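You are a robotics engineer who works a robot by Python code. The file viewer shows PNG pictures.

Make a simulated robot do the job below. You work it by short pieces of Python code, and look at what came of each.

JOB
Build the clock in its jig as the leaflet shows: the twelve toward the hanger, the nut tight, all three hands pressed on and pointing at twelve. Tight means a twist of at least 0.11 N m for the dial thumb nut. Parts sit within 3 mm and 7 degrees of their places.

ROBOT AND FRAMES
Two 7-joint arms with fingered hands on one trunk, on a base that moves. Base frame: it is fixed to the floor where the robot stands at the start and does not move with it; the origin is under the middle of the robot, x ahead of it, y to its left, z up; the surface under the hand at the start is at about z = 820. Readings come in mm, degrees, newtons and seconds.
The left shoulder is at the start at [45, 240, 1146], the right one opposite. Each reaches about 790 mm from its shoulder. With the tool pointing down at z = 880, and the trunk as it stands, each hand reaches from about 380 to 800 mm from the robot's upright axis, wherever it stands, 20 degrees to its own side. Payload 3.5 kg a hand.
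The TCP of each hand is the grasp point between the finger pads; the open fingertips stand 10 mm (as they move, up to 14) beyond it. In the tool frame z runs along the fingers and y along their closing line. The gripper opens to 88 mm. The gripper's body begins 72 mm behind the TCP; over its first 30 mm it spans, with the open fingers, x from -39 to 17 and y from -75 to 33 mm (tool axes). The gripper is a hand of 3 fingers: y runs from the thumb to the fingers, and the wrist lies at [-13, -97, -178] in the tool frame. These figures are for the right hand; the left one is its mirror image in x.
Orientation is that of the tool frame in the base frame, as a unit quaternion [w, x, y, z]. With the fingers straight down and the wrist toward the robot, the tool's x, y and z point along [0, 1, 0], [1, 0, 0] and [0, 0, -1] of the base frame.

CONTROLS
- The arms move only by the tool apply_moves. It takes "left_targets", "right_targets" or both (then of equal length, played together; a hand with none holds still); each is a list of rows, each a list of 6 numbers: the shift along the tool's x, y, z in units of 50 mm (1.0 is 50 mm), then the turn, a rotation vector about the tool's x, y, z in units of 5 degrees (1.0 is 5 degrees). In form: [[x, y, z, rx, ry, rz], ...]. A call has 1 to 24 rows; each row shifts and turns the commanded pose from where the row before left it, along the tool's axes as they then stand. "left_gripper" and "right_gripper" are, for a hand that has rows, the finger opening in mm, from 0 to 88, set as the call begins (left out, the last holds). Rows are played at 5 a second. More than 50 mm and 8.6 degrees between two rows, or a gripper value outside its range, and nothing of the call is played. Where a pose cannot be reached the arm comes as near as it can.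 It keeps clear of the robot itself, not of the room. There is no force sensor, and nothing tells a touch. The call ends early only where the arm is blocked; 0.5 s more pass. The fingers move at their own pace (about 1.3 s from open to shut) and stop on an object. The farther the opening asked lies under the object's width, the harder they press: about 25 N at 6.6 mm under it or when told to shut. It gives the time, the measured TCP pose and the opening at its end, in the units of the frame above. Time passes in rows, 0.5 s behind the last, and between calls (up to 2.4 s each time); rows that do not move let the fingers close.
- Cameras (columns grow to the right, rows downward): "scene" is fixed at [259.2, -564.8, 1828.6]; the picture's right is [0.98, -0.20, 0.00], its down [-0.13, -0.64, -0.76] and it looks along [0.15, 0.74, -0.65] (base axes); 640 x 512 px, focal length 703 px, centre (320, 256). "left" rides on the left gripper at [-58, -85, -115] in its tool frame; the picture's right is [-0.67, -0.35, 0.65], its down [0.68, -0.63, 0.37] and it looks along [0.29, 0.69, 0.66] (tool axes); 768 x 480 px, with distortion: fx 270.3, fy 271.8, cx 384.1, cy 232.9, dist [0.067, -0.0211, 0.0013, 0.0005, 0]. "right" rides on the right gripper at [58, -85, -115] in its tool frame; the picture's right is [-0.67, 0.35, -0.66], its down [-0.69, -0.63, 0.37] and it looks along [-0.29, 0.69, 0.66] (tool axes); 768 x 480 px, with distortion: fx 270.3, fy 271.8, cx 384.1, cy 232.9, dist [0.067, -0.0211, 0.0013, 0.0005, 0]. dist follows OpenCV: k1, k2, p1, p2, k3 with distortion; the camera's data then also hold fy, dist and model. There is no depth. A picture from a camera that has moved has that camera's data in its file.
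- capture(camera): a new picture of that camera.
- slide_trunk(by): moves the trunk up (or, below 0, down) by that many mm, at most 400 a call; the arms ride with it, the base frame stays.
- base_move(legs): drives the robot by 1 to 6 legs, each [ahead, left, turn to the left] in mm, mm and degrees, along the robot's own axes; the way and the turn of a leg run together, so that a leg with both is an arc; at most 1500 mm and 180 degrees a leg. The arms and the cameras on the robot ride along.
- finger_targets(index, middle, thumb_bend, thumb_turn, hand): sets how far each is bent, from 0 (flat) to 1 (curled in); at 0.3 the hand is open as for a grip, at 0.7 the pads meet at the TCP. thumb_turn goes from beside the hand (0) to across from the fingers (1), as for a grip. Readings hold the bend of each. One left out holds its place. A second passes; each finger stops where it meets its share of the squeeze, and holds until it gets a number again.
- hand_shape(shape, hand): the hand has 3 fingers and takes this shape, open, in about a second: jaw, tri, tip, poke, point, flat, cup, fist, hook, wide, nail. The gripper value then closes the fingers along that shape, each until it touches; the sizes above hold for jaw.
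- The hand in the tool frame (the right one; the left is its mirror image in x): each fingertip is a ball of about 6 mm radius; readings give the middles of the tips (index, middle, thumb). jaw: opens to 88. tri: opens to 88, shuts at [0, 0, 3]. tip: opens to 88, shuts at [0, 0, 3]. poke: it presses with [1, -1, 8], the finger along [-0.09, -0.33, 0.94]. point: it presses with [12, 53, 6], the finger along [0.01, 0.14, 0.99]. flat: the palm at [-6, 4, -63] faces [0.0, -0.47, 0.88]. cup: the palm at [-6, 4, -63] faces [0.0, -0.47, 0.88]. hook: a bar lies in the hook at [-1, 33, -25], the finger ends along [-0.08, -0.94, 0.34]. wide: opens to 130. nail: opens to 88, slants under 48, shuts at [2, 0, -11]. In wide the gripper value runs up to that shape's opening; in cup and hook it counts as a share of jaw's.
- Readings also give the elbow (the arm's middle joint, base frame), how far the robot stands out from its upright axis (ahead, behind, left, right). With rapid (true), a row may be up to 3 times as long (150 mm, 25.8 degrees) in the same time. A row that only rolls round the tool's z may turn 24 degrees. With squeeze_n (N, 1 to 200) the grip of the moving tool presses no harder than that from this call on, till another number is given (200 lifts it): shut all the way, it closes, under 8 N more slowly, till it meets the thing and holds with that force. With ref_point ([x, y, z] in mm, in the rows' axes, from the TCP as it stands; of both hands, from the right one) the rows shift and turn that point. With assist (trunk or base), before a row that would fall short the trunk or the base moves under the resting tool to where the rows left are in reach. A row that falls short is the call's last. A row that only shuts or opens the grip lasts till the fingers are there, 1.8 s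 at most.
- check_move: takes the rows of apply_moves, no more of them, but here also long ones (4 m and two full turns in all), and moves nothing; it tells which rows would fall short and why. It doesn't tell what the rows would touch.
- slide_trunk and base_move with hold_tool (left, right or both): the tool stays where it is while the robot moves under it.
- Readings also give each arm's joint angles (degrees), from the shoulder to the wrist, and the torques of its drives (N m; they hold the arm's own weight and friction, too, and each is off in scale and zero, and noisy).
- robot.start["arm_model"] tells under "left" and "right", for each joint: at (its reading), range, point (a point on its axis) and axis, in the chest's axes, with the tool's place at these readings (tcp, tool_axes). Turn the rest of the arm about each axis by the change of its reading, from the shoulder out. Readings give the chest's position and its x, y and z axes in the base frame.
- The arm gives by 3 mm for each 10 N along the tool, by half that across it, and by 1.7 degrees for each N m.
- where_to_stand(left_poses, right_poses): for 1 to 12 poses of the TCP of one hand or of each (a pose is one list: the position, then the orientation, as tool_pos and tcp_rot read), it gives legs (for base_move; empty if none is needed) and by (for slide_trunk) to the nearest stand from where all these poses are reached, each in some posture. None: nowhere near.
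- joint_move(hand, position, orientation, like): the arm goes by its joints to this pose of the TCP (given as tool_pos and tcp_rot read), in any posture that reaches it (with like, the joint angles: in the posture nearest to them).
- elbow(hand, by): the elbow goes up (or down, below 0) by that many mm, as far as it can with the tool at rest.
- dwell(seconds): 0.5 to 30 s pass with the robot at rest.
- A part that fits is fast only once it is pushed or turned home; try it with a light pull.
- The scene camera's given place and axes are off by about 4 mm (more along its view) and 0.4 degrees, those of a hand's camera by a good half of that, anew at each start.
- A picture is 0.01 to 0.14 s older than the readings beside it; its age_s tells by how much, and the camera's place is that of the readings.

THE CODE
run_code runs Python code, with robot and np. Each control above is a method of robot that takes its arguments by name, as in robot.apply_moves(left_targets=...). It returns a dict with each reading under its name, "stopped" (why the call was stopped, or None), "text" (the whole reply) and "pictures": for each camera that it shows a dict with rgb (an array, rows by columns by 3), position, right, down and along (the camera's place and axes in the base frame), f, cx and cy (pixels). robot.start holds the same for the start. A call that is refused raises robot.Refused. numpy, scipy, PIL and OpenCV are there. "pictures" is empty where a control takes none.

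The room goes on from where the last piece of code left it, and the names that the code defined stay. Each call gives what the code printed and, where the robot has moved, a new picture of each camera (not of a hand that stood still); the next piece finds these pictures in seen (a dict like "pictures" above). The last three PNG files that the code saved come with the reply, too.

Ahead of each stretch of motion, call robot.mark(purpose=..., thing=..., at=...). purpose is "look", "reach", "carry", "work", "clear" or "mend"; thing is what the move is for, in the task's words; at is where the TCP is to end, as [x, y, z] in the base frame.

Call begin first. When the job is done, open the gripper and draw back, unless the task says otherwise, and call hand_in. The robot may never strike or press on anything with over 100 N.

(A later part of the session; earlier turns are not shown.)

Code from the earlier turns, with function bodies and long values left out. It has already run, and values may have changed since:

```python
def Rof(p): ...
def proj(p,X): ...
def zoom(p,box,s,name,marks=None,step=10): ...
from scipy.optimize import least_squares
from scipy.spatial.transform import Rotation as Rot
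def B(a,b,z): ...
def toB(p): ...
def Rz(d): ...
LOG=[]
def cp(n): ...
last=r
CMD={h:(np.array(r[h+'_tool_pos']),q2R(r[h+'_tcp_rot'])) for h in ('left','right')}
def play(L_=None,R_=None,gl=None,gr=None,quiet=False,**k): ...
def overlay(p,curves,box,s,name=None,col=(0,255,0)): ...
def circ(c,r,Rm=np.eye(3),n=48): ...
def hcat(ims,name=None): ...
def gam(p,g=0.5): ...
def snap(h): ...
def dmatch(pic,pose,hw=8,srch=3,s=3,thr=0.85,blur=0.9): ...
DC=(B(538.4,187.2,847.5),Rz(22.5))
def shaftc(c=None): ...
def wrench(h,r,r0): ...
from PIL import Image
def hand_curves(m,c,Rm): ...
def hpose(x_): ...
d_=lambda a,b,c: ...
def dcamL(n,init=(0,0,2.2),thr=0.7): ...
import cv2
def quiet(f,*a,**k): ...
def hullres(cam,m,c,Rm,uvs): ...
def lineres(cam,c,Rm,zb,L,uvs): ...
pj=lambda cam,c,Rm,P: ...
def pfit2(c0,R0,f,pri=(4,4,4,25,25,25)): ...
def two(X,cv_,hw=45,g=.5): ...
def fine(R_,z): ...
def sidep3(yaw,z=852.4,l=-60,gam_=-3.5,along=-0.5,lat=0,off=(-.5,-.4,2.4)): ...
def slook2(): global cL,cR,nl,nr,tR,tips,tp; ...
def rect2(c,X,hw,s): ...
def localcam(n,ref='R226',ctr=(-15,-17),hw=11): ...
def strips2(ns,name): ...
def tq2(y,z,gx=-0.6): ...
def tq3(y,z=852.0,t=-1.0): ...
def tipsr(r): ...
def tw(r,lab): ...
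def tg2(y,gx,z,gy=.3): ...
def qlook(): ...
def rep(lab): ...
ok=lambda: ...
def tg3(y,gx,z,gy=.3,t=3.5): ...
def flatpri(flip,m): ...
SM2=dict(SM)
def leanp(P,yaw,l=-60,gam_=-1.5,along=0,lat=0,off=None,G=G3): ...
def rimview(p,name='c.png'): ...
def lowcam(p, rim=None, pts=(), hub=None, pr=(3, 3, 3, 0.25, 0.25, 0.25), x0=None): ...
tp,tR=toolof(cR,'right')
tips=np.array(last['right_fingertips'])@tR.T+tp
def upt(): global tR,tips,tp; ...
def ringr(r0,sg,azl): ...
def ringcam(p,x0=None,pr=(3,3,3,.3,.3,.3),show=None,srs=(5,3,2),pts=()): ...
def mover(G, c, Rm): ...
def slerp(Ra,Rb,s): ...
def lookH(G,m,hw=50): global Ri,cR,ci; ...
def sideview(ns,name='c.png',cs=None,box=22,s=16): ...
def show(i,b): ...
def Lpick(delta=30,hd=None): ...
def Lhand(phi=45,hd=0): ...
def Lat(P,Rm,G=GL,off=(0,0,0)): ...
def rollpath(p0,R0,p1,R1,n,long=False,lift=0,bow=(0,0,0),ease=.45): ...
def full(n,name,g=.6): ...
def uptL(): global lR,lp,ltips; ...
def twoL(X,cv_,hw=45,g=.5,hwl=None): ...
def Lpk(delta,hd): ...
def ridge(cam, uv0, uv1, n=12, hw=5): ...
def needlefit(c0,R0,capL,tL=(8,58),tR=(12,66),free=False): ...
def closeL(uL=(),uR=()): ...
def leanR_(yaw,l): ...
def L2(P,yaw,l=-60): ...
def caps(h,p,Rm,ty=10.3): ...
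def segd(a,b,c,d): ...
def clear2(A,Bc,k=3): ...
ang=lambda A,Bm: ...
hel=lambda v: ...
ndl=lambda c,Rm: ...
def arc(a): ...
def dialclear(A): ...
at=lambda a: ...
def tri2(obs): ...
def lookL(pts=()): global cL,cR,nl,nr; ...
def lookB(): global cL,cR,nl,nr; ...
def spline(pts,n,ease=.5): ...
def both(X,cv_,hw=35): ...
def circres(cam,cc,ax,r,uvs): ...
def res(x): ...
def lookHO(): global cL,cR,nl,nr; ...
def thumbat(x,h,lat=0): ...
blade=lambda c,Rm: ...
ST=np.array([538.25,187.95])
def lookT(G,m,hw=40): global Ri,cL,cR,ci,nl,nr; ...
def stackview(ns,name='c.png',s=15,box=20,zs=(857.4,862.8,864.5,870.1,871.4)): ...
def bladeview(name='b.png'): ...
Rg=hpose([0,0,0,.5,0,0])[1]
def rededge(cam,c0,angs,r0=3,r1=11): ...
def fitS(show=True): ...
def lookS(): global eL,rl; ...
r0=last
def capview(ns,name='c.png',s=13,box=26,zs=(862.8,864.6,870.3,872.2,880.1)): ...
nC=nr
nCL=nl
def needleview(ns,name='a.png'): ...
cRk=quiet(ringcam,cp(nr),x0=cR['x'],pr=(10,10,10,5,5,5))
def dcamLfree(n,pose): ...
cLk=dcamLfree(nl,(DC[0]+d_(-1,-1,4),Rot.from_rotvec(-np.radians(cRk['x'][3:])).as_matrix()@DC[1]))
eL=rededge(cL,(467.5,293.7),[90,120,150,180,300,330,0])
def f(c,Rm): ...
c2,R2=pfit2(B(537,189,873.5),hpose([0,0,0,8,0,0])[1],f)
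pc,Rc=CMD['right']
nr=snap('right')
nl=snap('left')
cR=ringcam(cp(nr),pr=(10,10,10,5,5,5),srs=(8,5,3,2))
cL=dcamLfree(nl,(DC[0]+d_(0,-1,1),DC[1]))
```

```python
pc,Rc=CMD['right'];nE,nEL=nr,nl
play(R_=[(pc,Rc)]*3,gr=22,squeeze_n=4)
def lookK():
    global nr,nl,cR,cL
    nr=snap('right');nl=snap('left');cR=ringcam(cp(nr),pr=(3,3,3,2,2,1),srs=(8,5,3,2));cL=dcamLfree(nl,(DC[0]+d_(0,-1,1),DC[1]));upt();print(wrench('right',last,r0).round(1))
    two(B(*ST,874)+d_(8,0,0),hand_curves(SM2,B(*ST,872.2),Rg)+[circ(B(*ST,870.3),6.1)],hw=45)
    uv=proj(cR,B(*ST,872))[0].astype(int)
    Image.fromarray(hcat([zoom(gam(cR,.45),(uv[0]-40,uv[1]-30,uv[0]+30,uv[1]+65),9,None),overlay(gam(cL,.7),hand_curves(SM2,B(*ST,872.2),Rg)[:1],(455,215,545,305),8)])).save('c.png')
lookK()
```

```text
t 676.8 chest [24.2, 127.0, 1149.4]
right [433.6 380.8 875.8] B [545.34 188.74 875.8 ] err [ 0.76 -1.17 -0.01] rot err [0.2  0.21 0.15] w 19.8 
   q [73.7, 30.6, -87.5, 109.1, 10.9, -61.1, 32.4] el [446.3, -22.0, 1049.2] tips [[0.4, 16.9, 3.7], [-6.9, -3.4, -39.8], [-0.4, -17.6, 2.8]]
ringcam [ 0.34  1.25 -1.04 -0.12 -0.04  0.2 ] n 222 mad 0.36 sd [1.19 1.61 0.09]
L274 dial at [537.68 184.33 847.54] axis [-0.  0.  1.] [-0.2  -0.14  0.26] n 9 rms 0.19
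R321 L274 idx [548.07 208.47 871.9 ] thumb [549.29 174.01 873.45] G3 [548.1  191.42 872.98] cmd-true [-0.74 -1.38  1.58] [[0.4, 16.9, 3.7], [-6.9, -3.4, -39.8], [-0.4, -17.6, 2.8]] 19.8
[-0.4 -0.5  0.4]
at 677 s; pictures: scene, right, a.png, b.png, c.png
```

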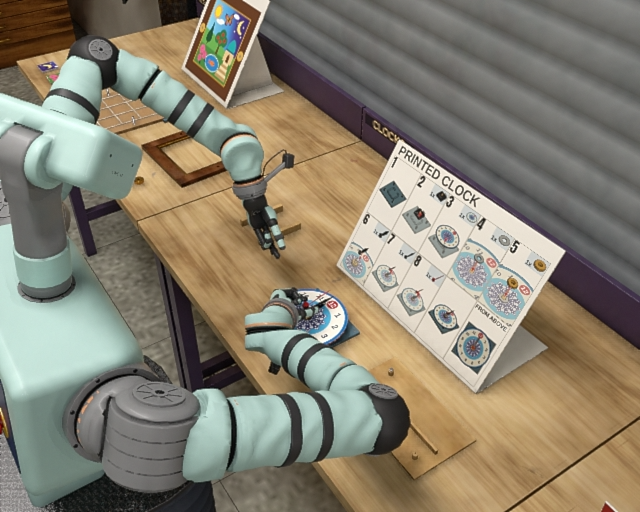

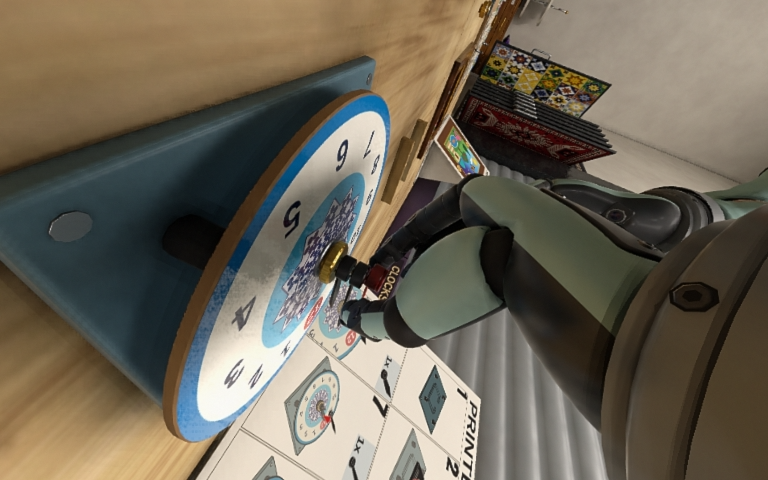

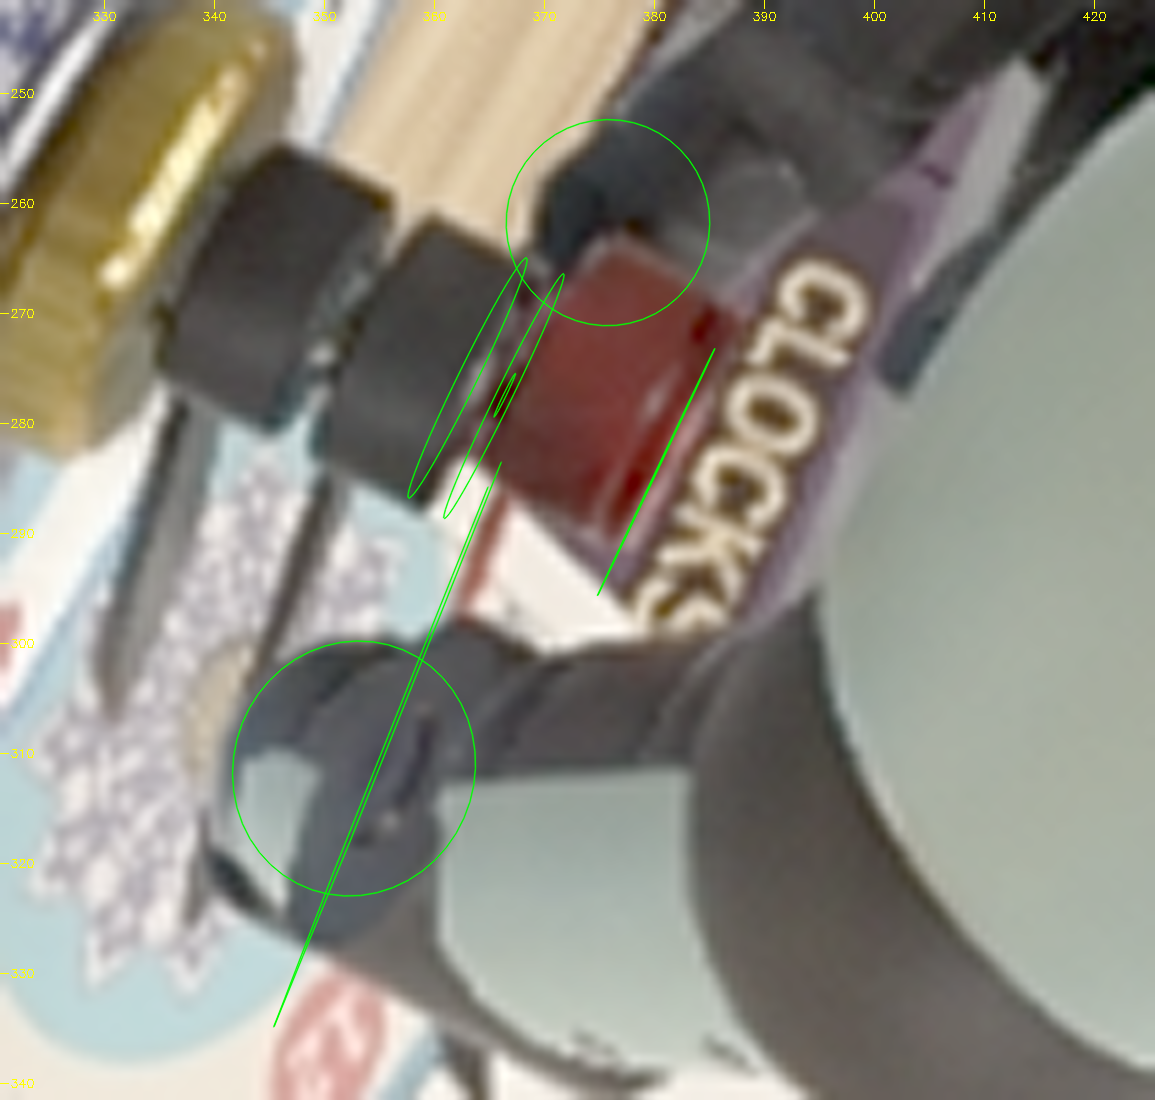

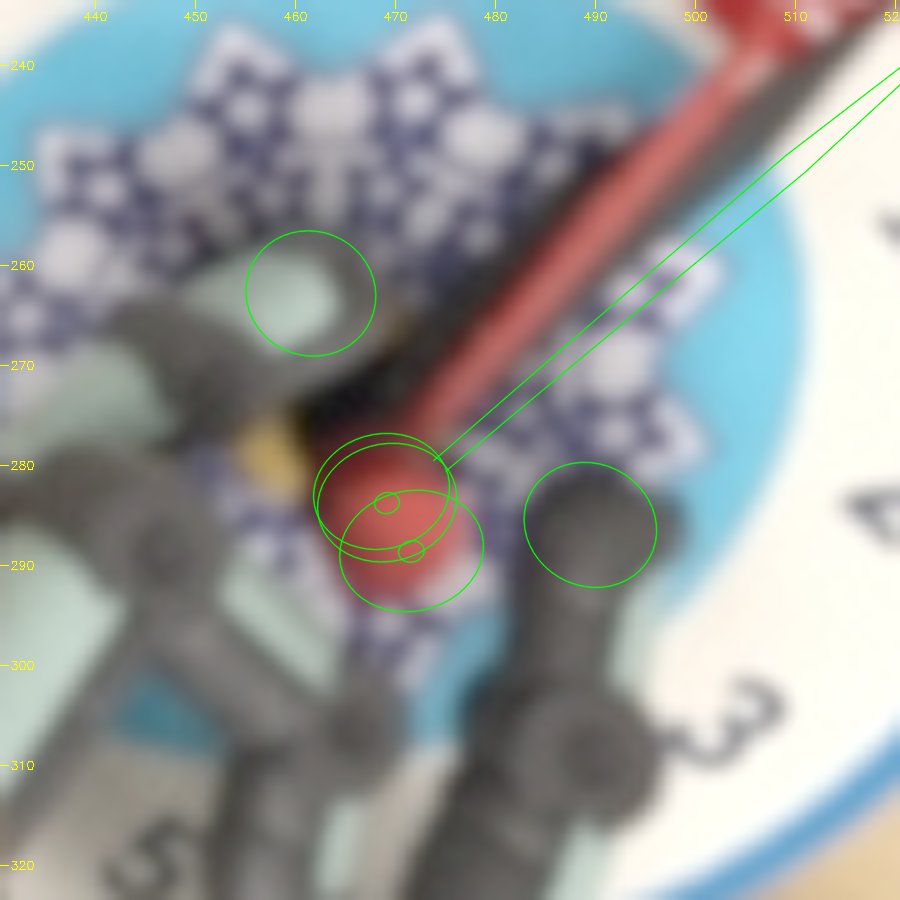

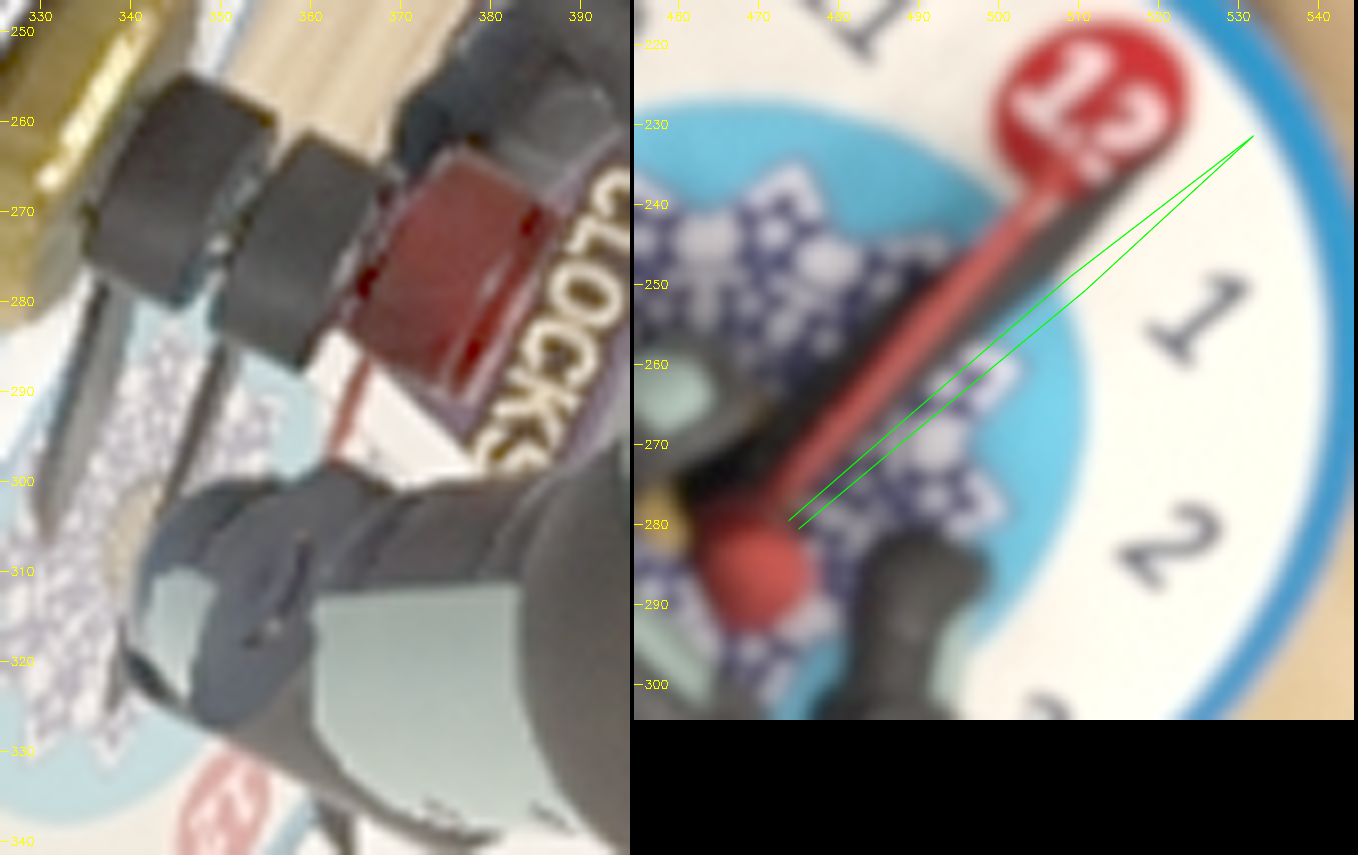

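```python
nF,nFL=nr,nl
cL=quiet(dcamL,nl,(0,-1,1));cR=ringcam(cp(nr));upt()
Image.fromarray(zoom(gam(cR,.4),(345,255,395,302),20,None)).save('c.png')
eL=rededge(cL,(469.5,286),[0,30,60,90,120,150,330]);print(eL.round(1))
rl=ridge(cL,(474,275),(500,245),6,3.5);print(rl.round(1))
def f(c,Rm):
    return np.r_[hullres(cR,SM2,c,Rm,[(375.5,262.3),(381,265),(388,270.5),(370.5,269.5),(366.3,277),(363.7,283),(369,287.3),(375.5,291.5),(382.5,281.5),(378.8,289)])/np.array([.6,.5,.9,.6,.7,.5,.4,.8,.6,.7]),
      lineres(cR,c,Rm,.94,62,np.array([(365.5,289),(362.8,296.5)]))/.4,
      (hullres(cL,SM2,c,Rm,eL)-.1)/.5,
      lineres(cL,c,Rm,.94,62,rl)/.5]
c2,R2=pfit2(B(538,191,873),hpose([0,0,0,9,0,0])[1],f)
print('pin tip, shoulder in hub frame',((np.array([B(*ST,877.8),B(*ST,871.4)])-c2)@R2).round(1))
two(c2+R2[:,0]*8,hand_curves(SM2,c2,R2)+shaftc(ST)+[circ(B(*ST,870.3),6.1)],hw=35)
```

```text
ringcam [ 0.08  1.59 -1.05 -0.11 -0.03  0.03] n 223 mad 0.36 sd [0.43 0.59 0.09]
R321 L274 idx [548.14 208.43 871.9 ] thumb [549.25 173.97 873.45] G3 [548.11 191.38 872.99] cmd-true [-0.75 -1.34  1.57] [[0.4, 16.9, 3.7], [-6.9, -3.4, -39.8], [-0.4, -17.6, 2.8]] 19.8
[[476.9 286. ]
 [475.7 289.6]
 [473.  292.1]
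 [469.5 293.4]
 [465.7 292.5]
 [464.  289.2]
 [475.3 282.7]]
[[473.2 274.3]
 [478.1 268. ]
 [482.9 261.7]
 [488.1 255.7]
 [493.5 249.9]
 [500.  245. ]]
foot [537.89 191.07 872.59] heading 12.0 blade rise -0.2 axis [ 0.02 -0.09  1.  ] 
  sd [0.3 0.3 0.2 3.1 2.2 0.8] res [ 1.7  1.5  0.  -0.  -0.3  0.3  0.6  0.5 -0.3  0.8  0.1 -0.1  0.5  0.3  0.6  0.8 -0.  -2.7 -0.1 -1.  -1.1 -1.5 -0.8  0.4  4.5]
pin tip, shoulder in hub frame [[-0.3 -2.6  5.5]
 [-0.3 -3.2 -0.9]]
at 677 s; pictures: c.png, a.png, b.png
```

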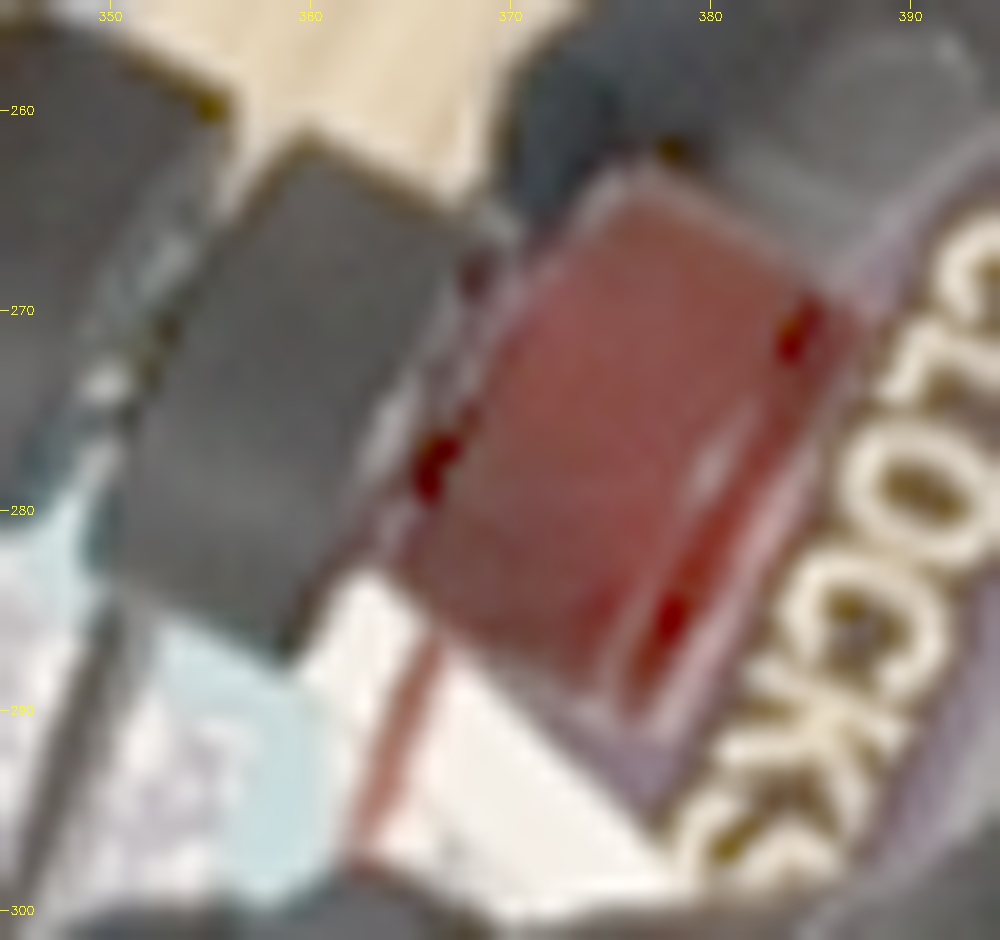

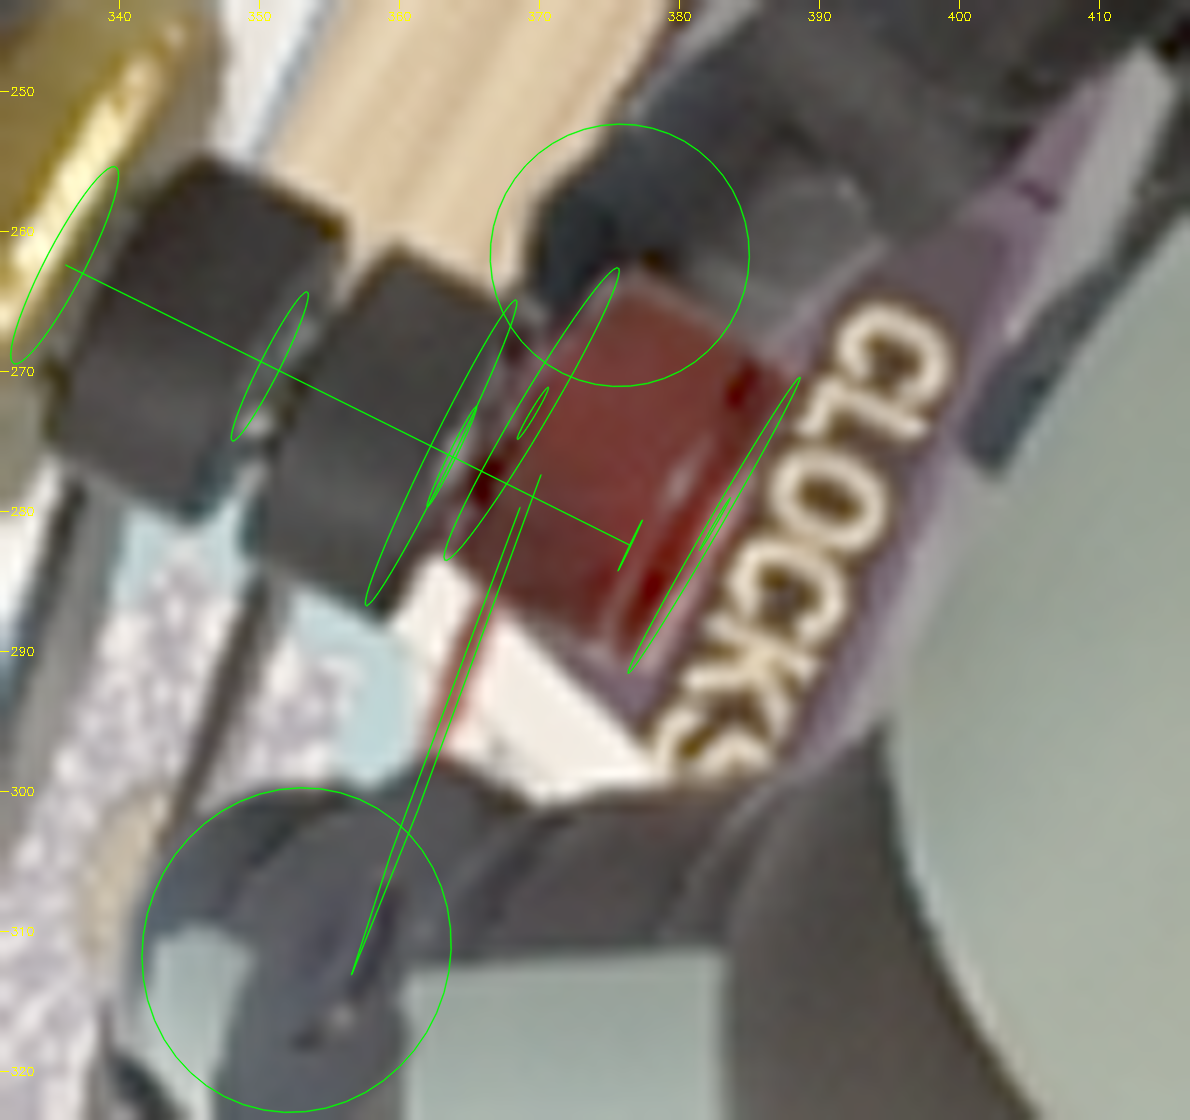

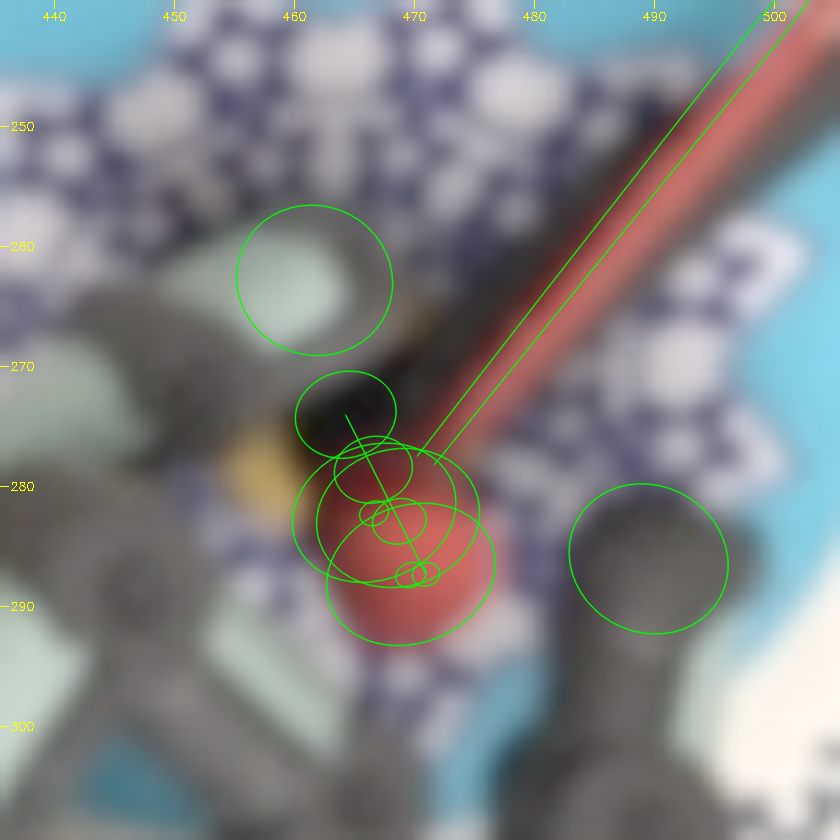

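```python
rl=np.array([(474.7,275.3),(483.8,264.5),(493.8,252.8),(503.4,241.6)])
c2,R2=pfit2(B(538,191,873),hpose([0,0,0,9,0,0])[1],f)
print('pin tip, shoulder in hub frame',((np.array([B(*ST,877.8),B(*ST,871.4)])-c2)@R2).round(1))
pc,Rc=CMD['right'];OL=np.array([-.6,-.9,1.5]);print('now',hel(Rc[:,1]),hel(Rc[:,2]))
cm=toB(c2+R2[:,2]*4.6);print('cap mid',cm)
TI,TT=np.array([.7,10.5,3.8]),np.array([0,-11,2.5])
for g_ in (-1.5,-4.5,1.5):
    p_,R_=leanp(cm,97,gam_=g_,along=-.8);print(g_,hel(R_[:,1]),hel(R_[:,2]),toB(p_+R_@TI)-OL,toB(p_+R_@TT)-OL)
```

```text
foot [537.87 190.76 872.58] heading 9.4 blade rise 0.2 axis [ 0.01 -0.06  1.  ] 
  sd [0.2 0.3 0.2 2.4 1.8 0.6] res [ 1.7  1.9  0.3 -0.1  0.   0.3 -0.1  0.5 -0.3  0.4  0.  -0.1  0.5 -0.1  0.2  0.4 -0.3 -2.9  0.1  1.1  0.5  0.1 -0.4]
pin tip, shoulder in hub frame [[-0.1 -2.5  5.4]
 [-0.1 -2.9 -1. ]]
now (92, -1) (2, -29)
cap mid [537.9  190.49 877.18]
-1.5 (97, 2) (8, -30) [536.49 201.08 876.25] [538.34 179.62 876.94]
-4.5 (97, 4) (10, -30) [536.48 201.11 876.81] [538.34 179.64 876.37]
1.5 (97, -2) (6, -30) [536.49 201.01 875.69] [538.34 179.62 877.51]
at 677 s; pictures: none, as the robot has not moved
```

```python
tg=leanp(cm+[0,0,.3],97,gam_=-4.5,along=-.6)
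robot.mark(purpose='mend',thing='second hand (cocked on its pin), grip its cap anew',at=[float(v) for v in tg[0]])
ps=[(pc+(tg[0]-pc)*np.array([s,s,min(1,s*1.3)]),slerp(Rc,tg[1],s)) for s in (.12,.35,.6,.82,.95,1)]
play(R_=ps)
def lookC(c,Rm,hw=38):
    global nr,nl,cR,cL
    nr=snap('right');nl=snap('left');cR=ringcam(cp(nr),pr=(3,3,3,1,1,.3),srs=(8,5,3,2));cL=dcamLfree(nl,(DC[0]+d_(0,-1,1),DC[1]));upt();print('F',wrench('right',last,r0).round(1))
    two(B(*ST,876)+d_(8,0,0),hand_curves(SM2,c,Rm)+[circ(B(*ST,870.3),6.1)],hw=hw)
    uv=proj(cR,B(*ST,872))[0].astype(int)
    Image.fromarray(hcat([zoom(gam(cR,.45),(uv[0]-35,uv[1]-25,uv[0]+30,uv[1]+68),9,None),overlay(gam(cL,.7),hand_curves(SM2,B(*ST,872.2),Rg)[:1],(455,215,545,305),8)])).save('c.png')
lookC(c2,R2)
```

```text
t 678.5 chest [24.3, 126.9, 1149.4]
right [424.6 376.5 878.9] B [535.38 188.16 878.9 ] err [ 1.28 -0.7  -1.38] rot err [-0.07  0.02 -0.32] w 19.8 
   q [71.7, 34.2, -86.6, 111.6, 4.6, -52.6, 33.4] el [446.6, -45.7, 1047.2] tips [[0.4, 16.9, 3.7], [-6.9, -3.4, -39.8], [-0.4, -17.6, 2.8]]
ringcam [ 0.92  1.48 -1.35 -0.08  0.07  0.01] n 216 mad 0.36 sd [0.49 0.6  0.1 ]
L275 dial at [537.71 184.67 848.05] axis [-0.  0.  1.] [ 0.01 -0.06  0.25] n 15 rms 0.18
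R322 L275 idx [536.15 207.16 877.75] thumb [539.87 172.87 876.23] G3 [537.43 190.12 877.33] cmd-true [-0.73 -0.6   1.64] [[0.4, 16.9, 3.7], [-6.9, -3.4, -39.8], [-0.4, -17.6, 2.8]] 19.8
F [ 1.7  1.5 -1.1]
at 678 s; pictures: scene, right, a.png, b.png, c.png
```

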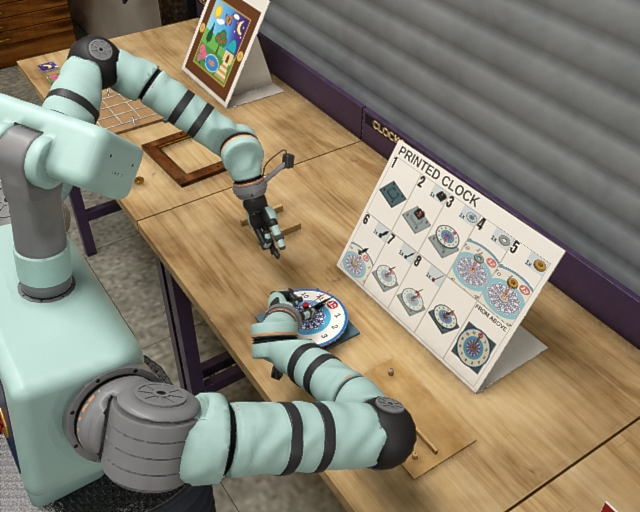

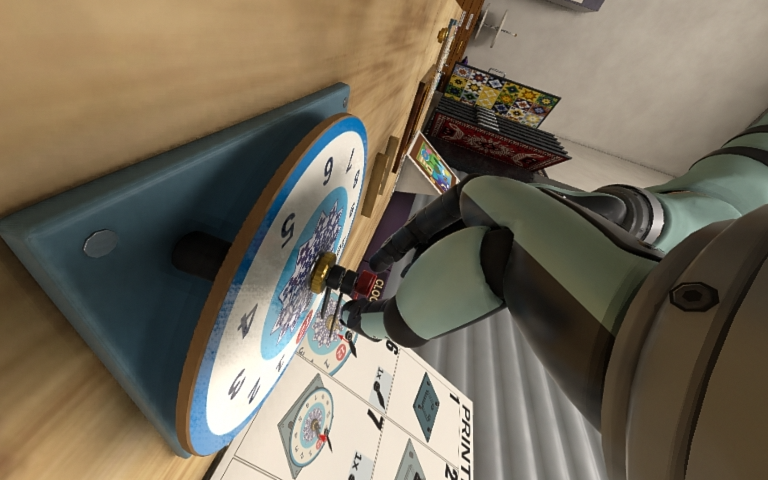

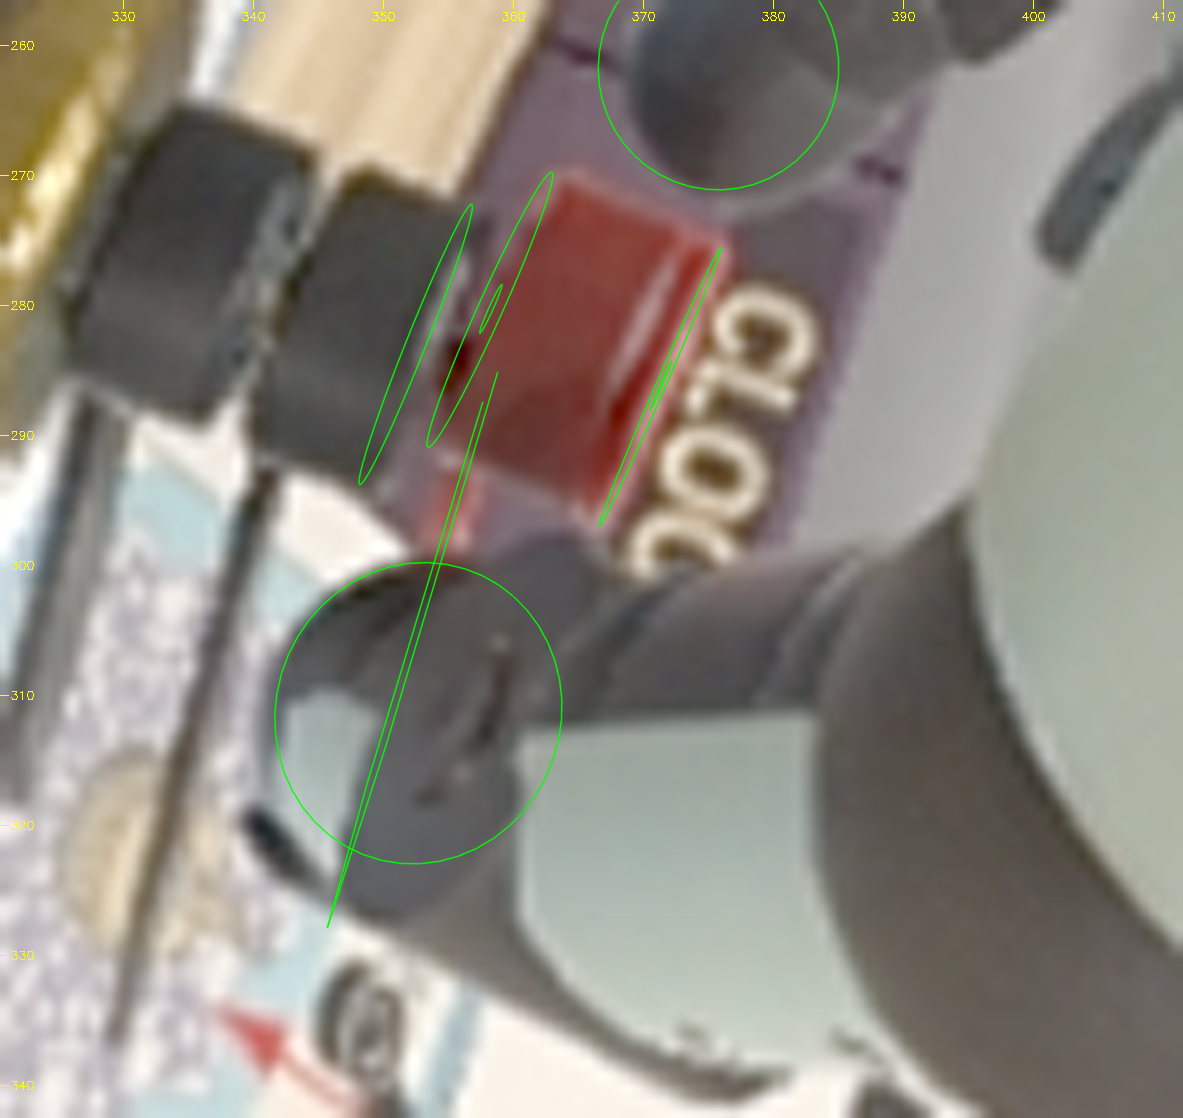

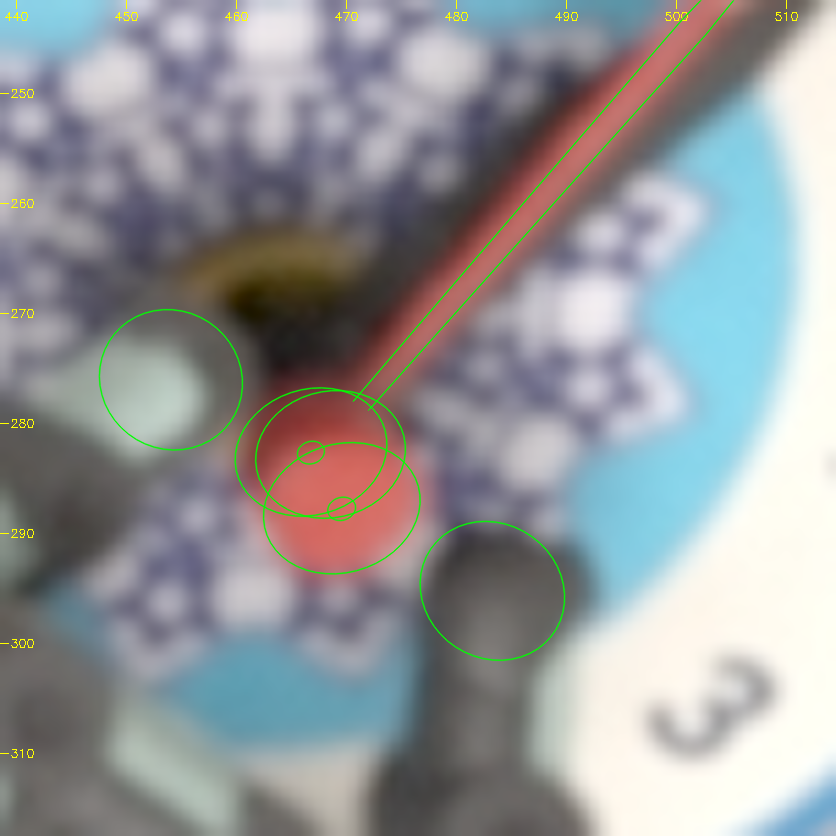

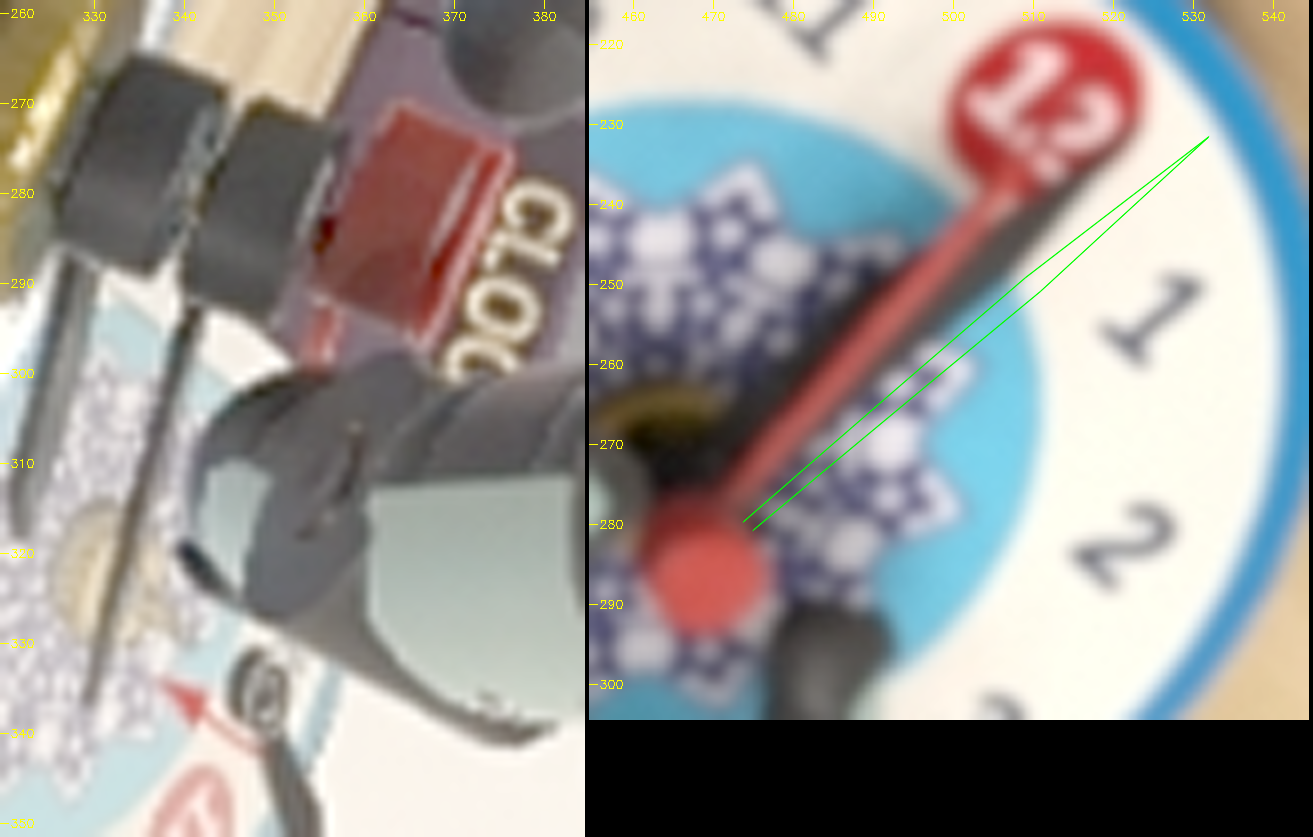

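```python
pc,Rc=CMD['right'];r0=last
play(R_=[(pc,Rc)]*5,gr=0,squeeze_n=4)
lookC(c2,R2)
```

```text
t 680.2 chest [24.1, 127.1, 1149.4]
right [423.4 376.1 879.8] B [534.12 188.24 879.8 ] err [ 0.08 -1.1  -0.48] rot err [ 0.    0.14 -0.25] w 9.2 
   q [71.7, 34.2, -86.6, 111.6, 4.5, -52.6, 33.4] el [446.6, -45.7, 1047.2] tips [[0.7, 10.3, 2.8], [-6.9, -3.4, -43.8], [-0.3, -11.0, 1.7]]
ringcam [-0.06  1.5  -1.34 -0.11  0.02  0.03] n 215 mad 0.35 sd [0.48 0.61 0.1 ]
L276 dial at [538.71 184.86 848.37] axis [-0. -0.  1.] [ 0.08 -0.04  0.24] n 16 rms 0.20
R323 L276 idx [534.58 201.09 877.46] thumb [536.69 179.85 877.24] G3 [536.01 190.72 877.36] cmd-true [ 0.69 -1.2   1.62] [[0.7, 10.3, 2.8], [-6.9, -3.4, -43.8], [-0.3, -11.0, 1.7]] 9.2
F [-1.1  0.5  0.4]
at 680 s; pictures: scene, right, a.png, b.png, c.png
```

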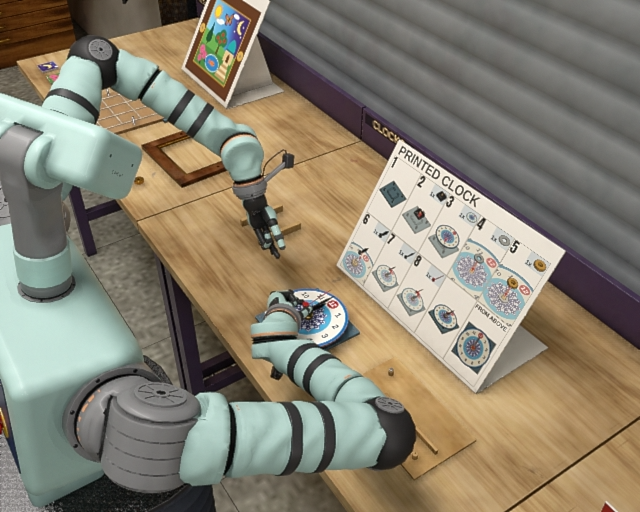

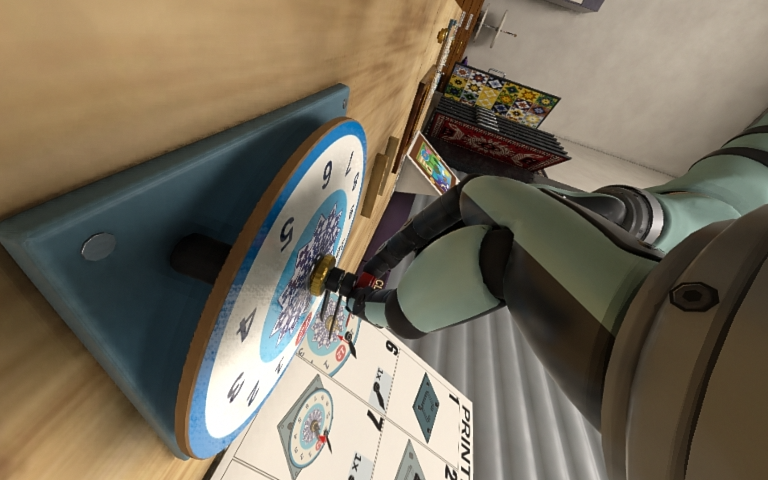

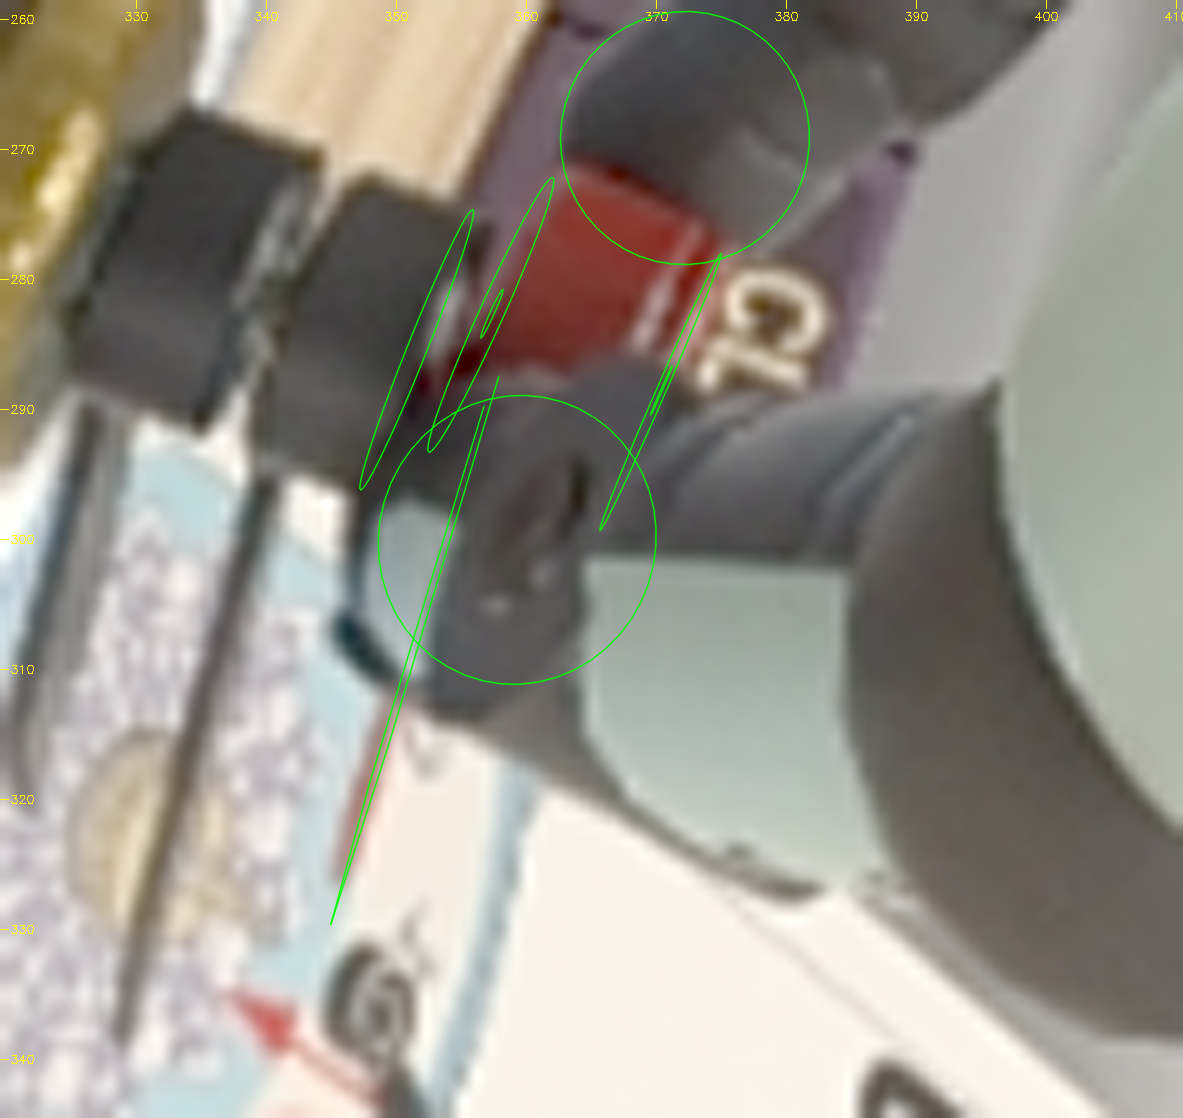

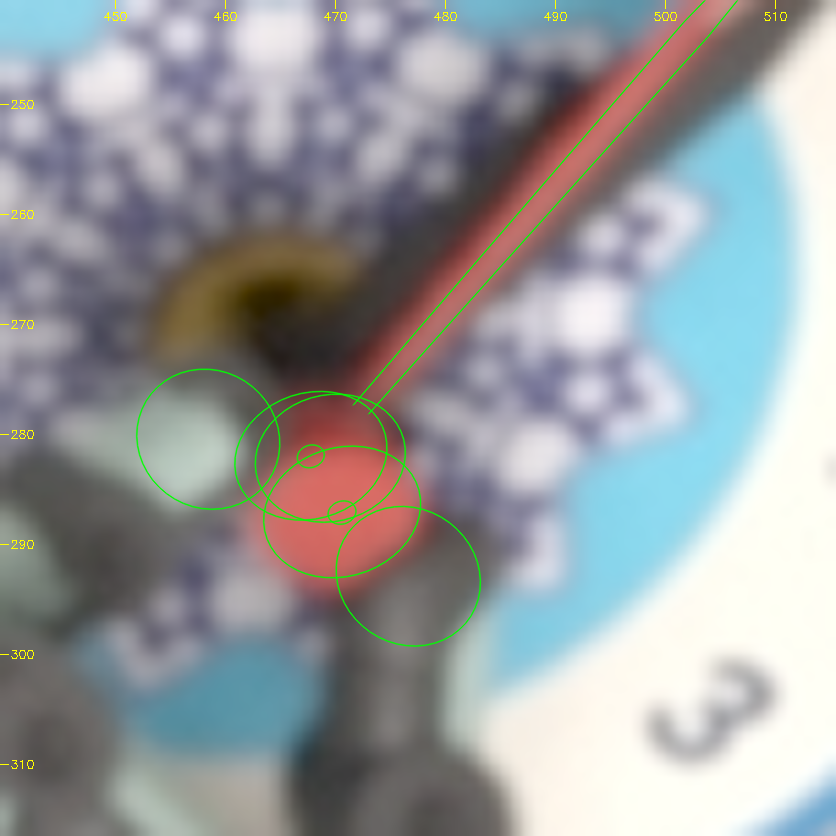

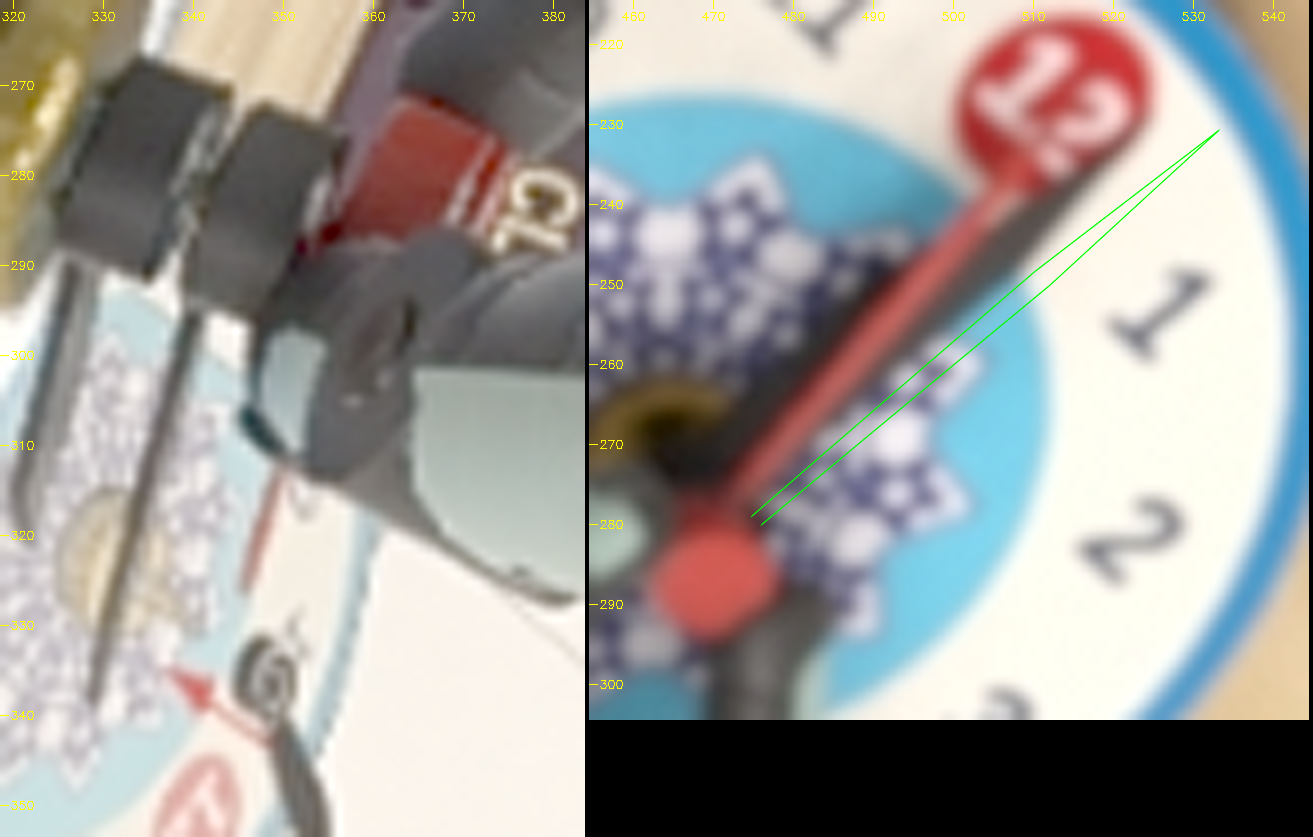

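```python
pc,Rc=CMD['right'];pinT=tR.T@(B(*ST,876)-tp);piv=pc+Rc@pinT;r0=last
ps=[(piv+Rz(-10*s)@(pc-piv),Rz(-10*s)@Rc) for s in (.1,.3,.55,.78,.93,1)]
robot.mark(purpose='mend',thing='second hand (turn it back to twelve)',at=[float(v) for v in ps[-1][0]])
play(R_=ps)
c3=B(ST[0],ST[1]+2.8,872.6);R3=Rz(-9)@R2
lookC(c3,R3)
```

```text
t 681.7 chest [24.0, 127.9, 1149.6]
right [422.2 375.1 879.9] B [532.63 187.77 879.9 ] err [-1.31 -2.98 -0.38] rot err [-0.09  0.12 -0.29] w 9.5 
   q [68.7, 29.0, -83.8, 111.5, 9.4, -68.9, 37.5] el [434.4, -30.1, 1023.6] tips [[0.7, 10.3, 2.8], [-6.9, -3.4, -43.8], [-0.3, -11.0, 1.7]]
ringcam [ 0.85  1.59 -0.45 -0.13 -0.1   0.02] n 214 mad 0.31 sd [0.37 0.69 0.1 ]
L277 dial at [538.74 184.47 847.76] axis [0. 0. 1.] [-0.21  0.01  0.26] n 14 rms 0.19
R324 L277 idx [536.25 201.54 877.22] thumb [534.67 180.25 877.  ] G3 [535.87 191.08 877.12] cmd-true [ 1.34 -1.21  1.85] [[0.7, 10.3, 2.8], [-6.9, -3.4, -43.8], [-0.3, -11.0, 1.7]] 9.5
F [ 0.3 -0.8 -0.3]
at 682 s; pictures: scene, right, a.png, b.png, c.png
```

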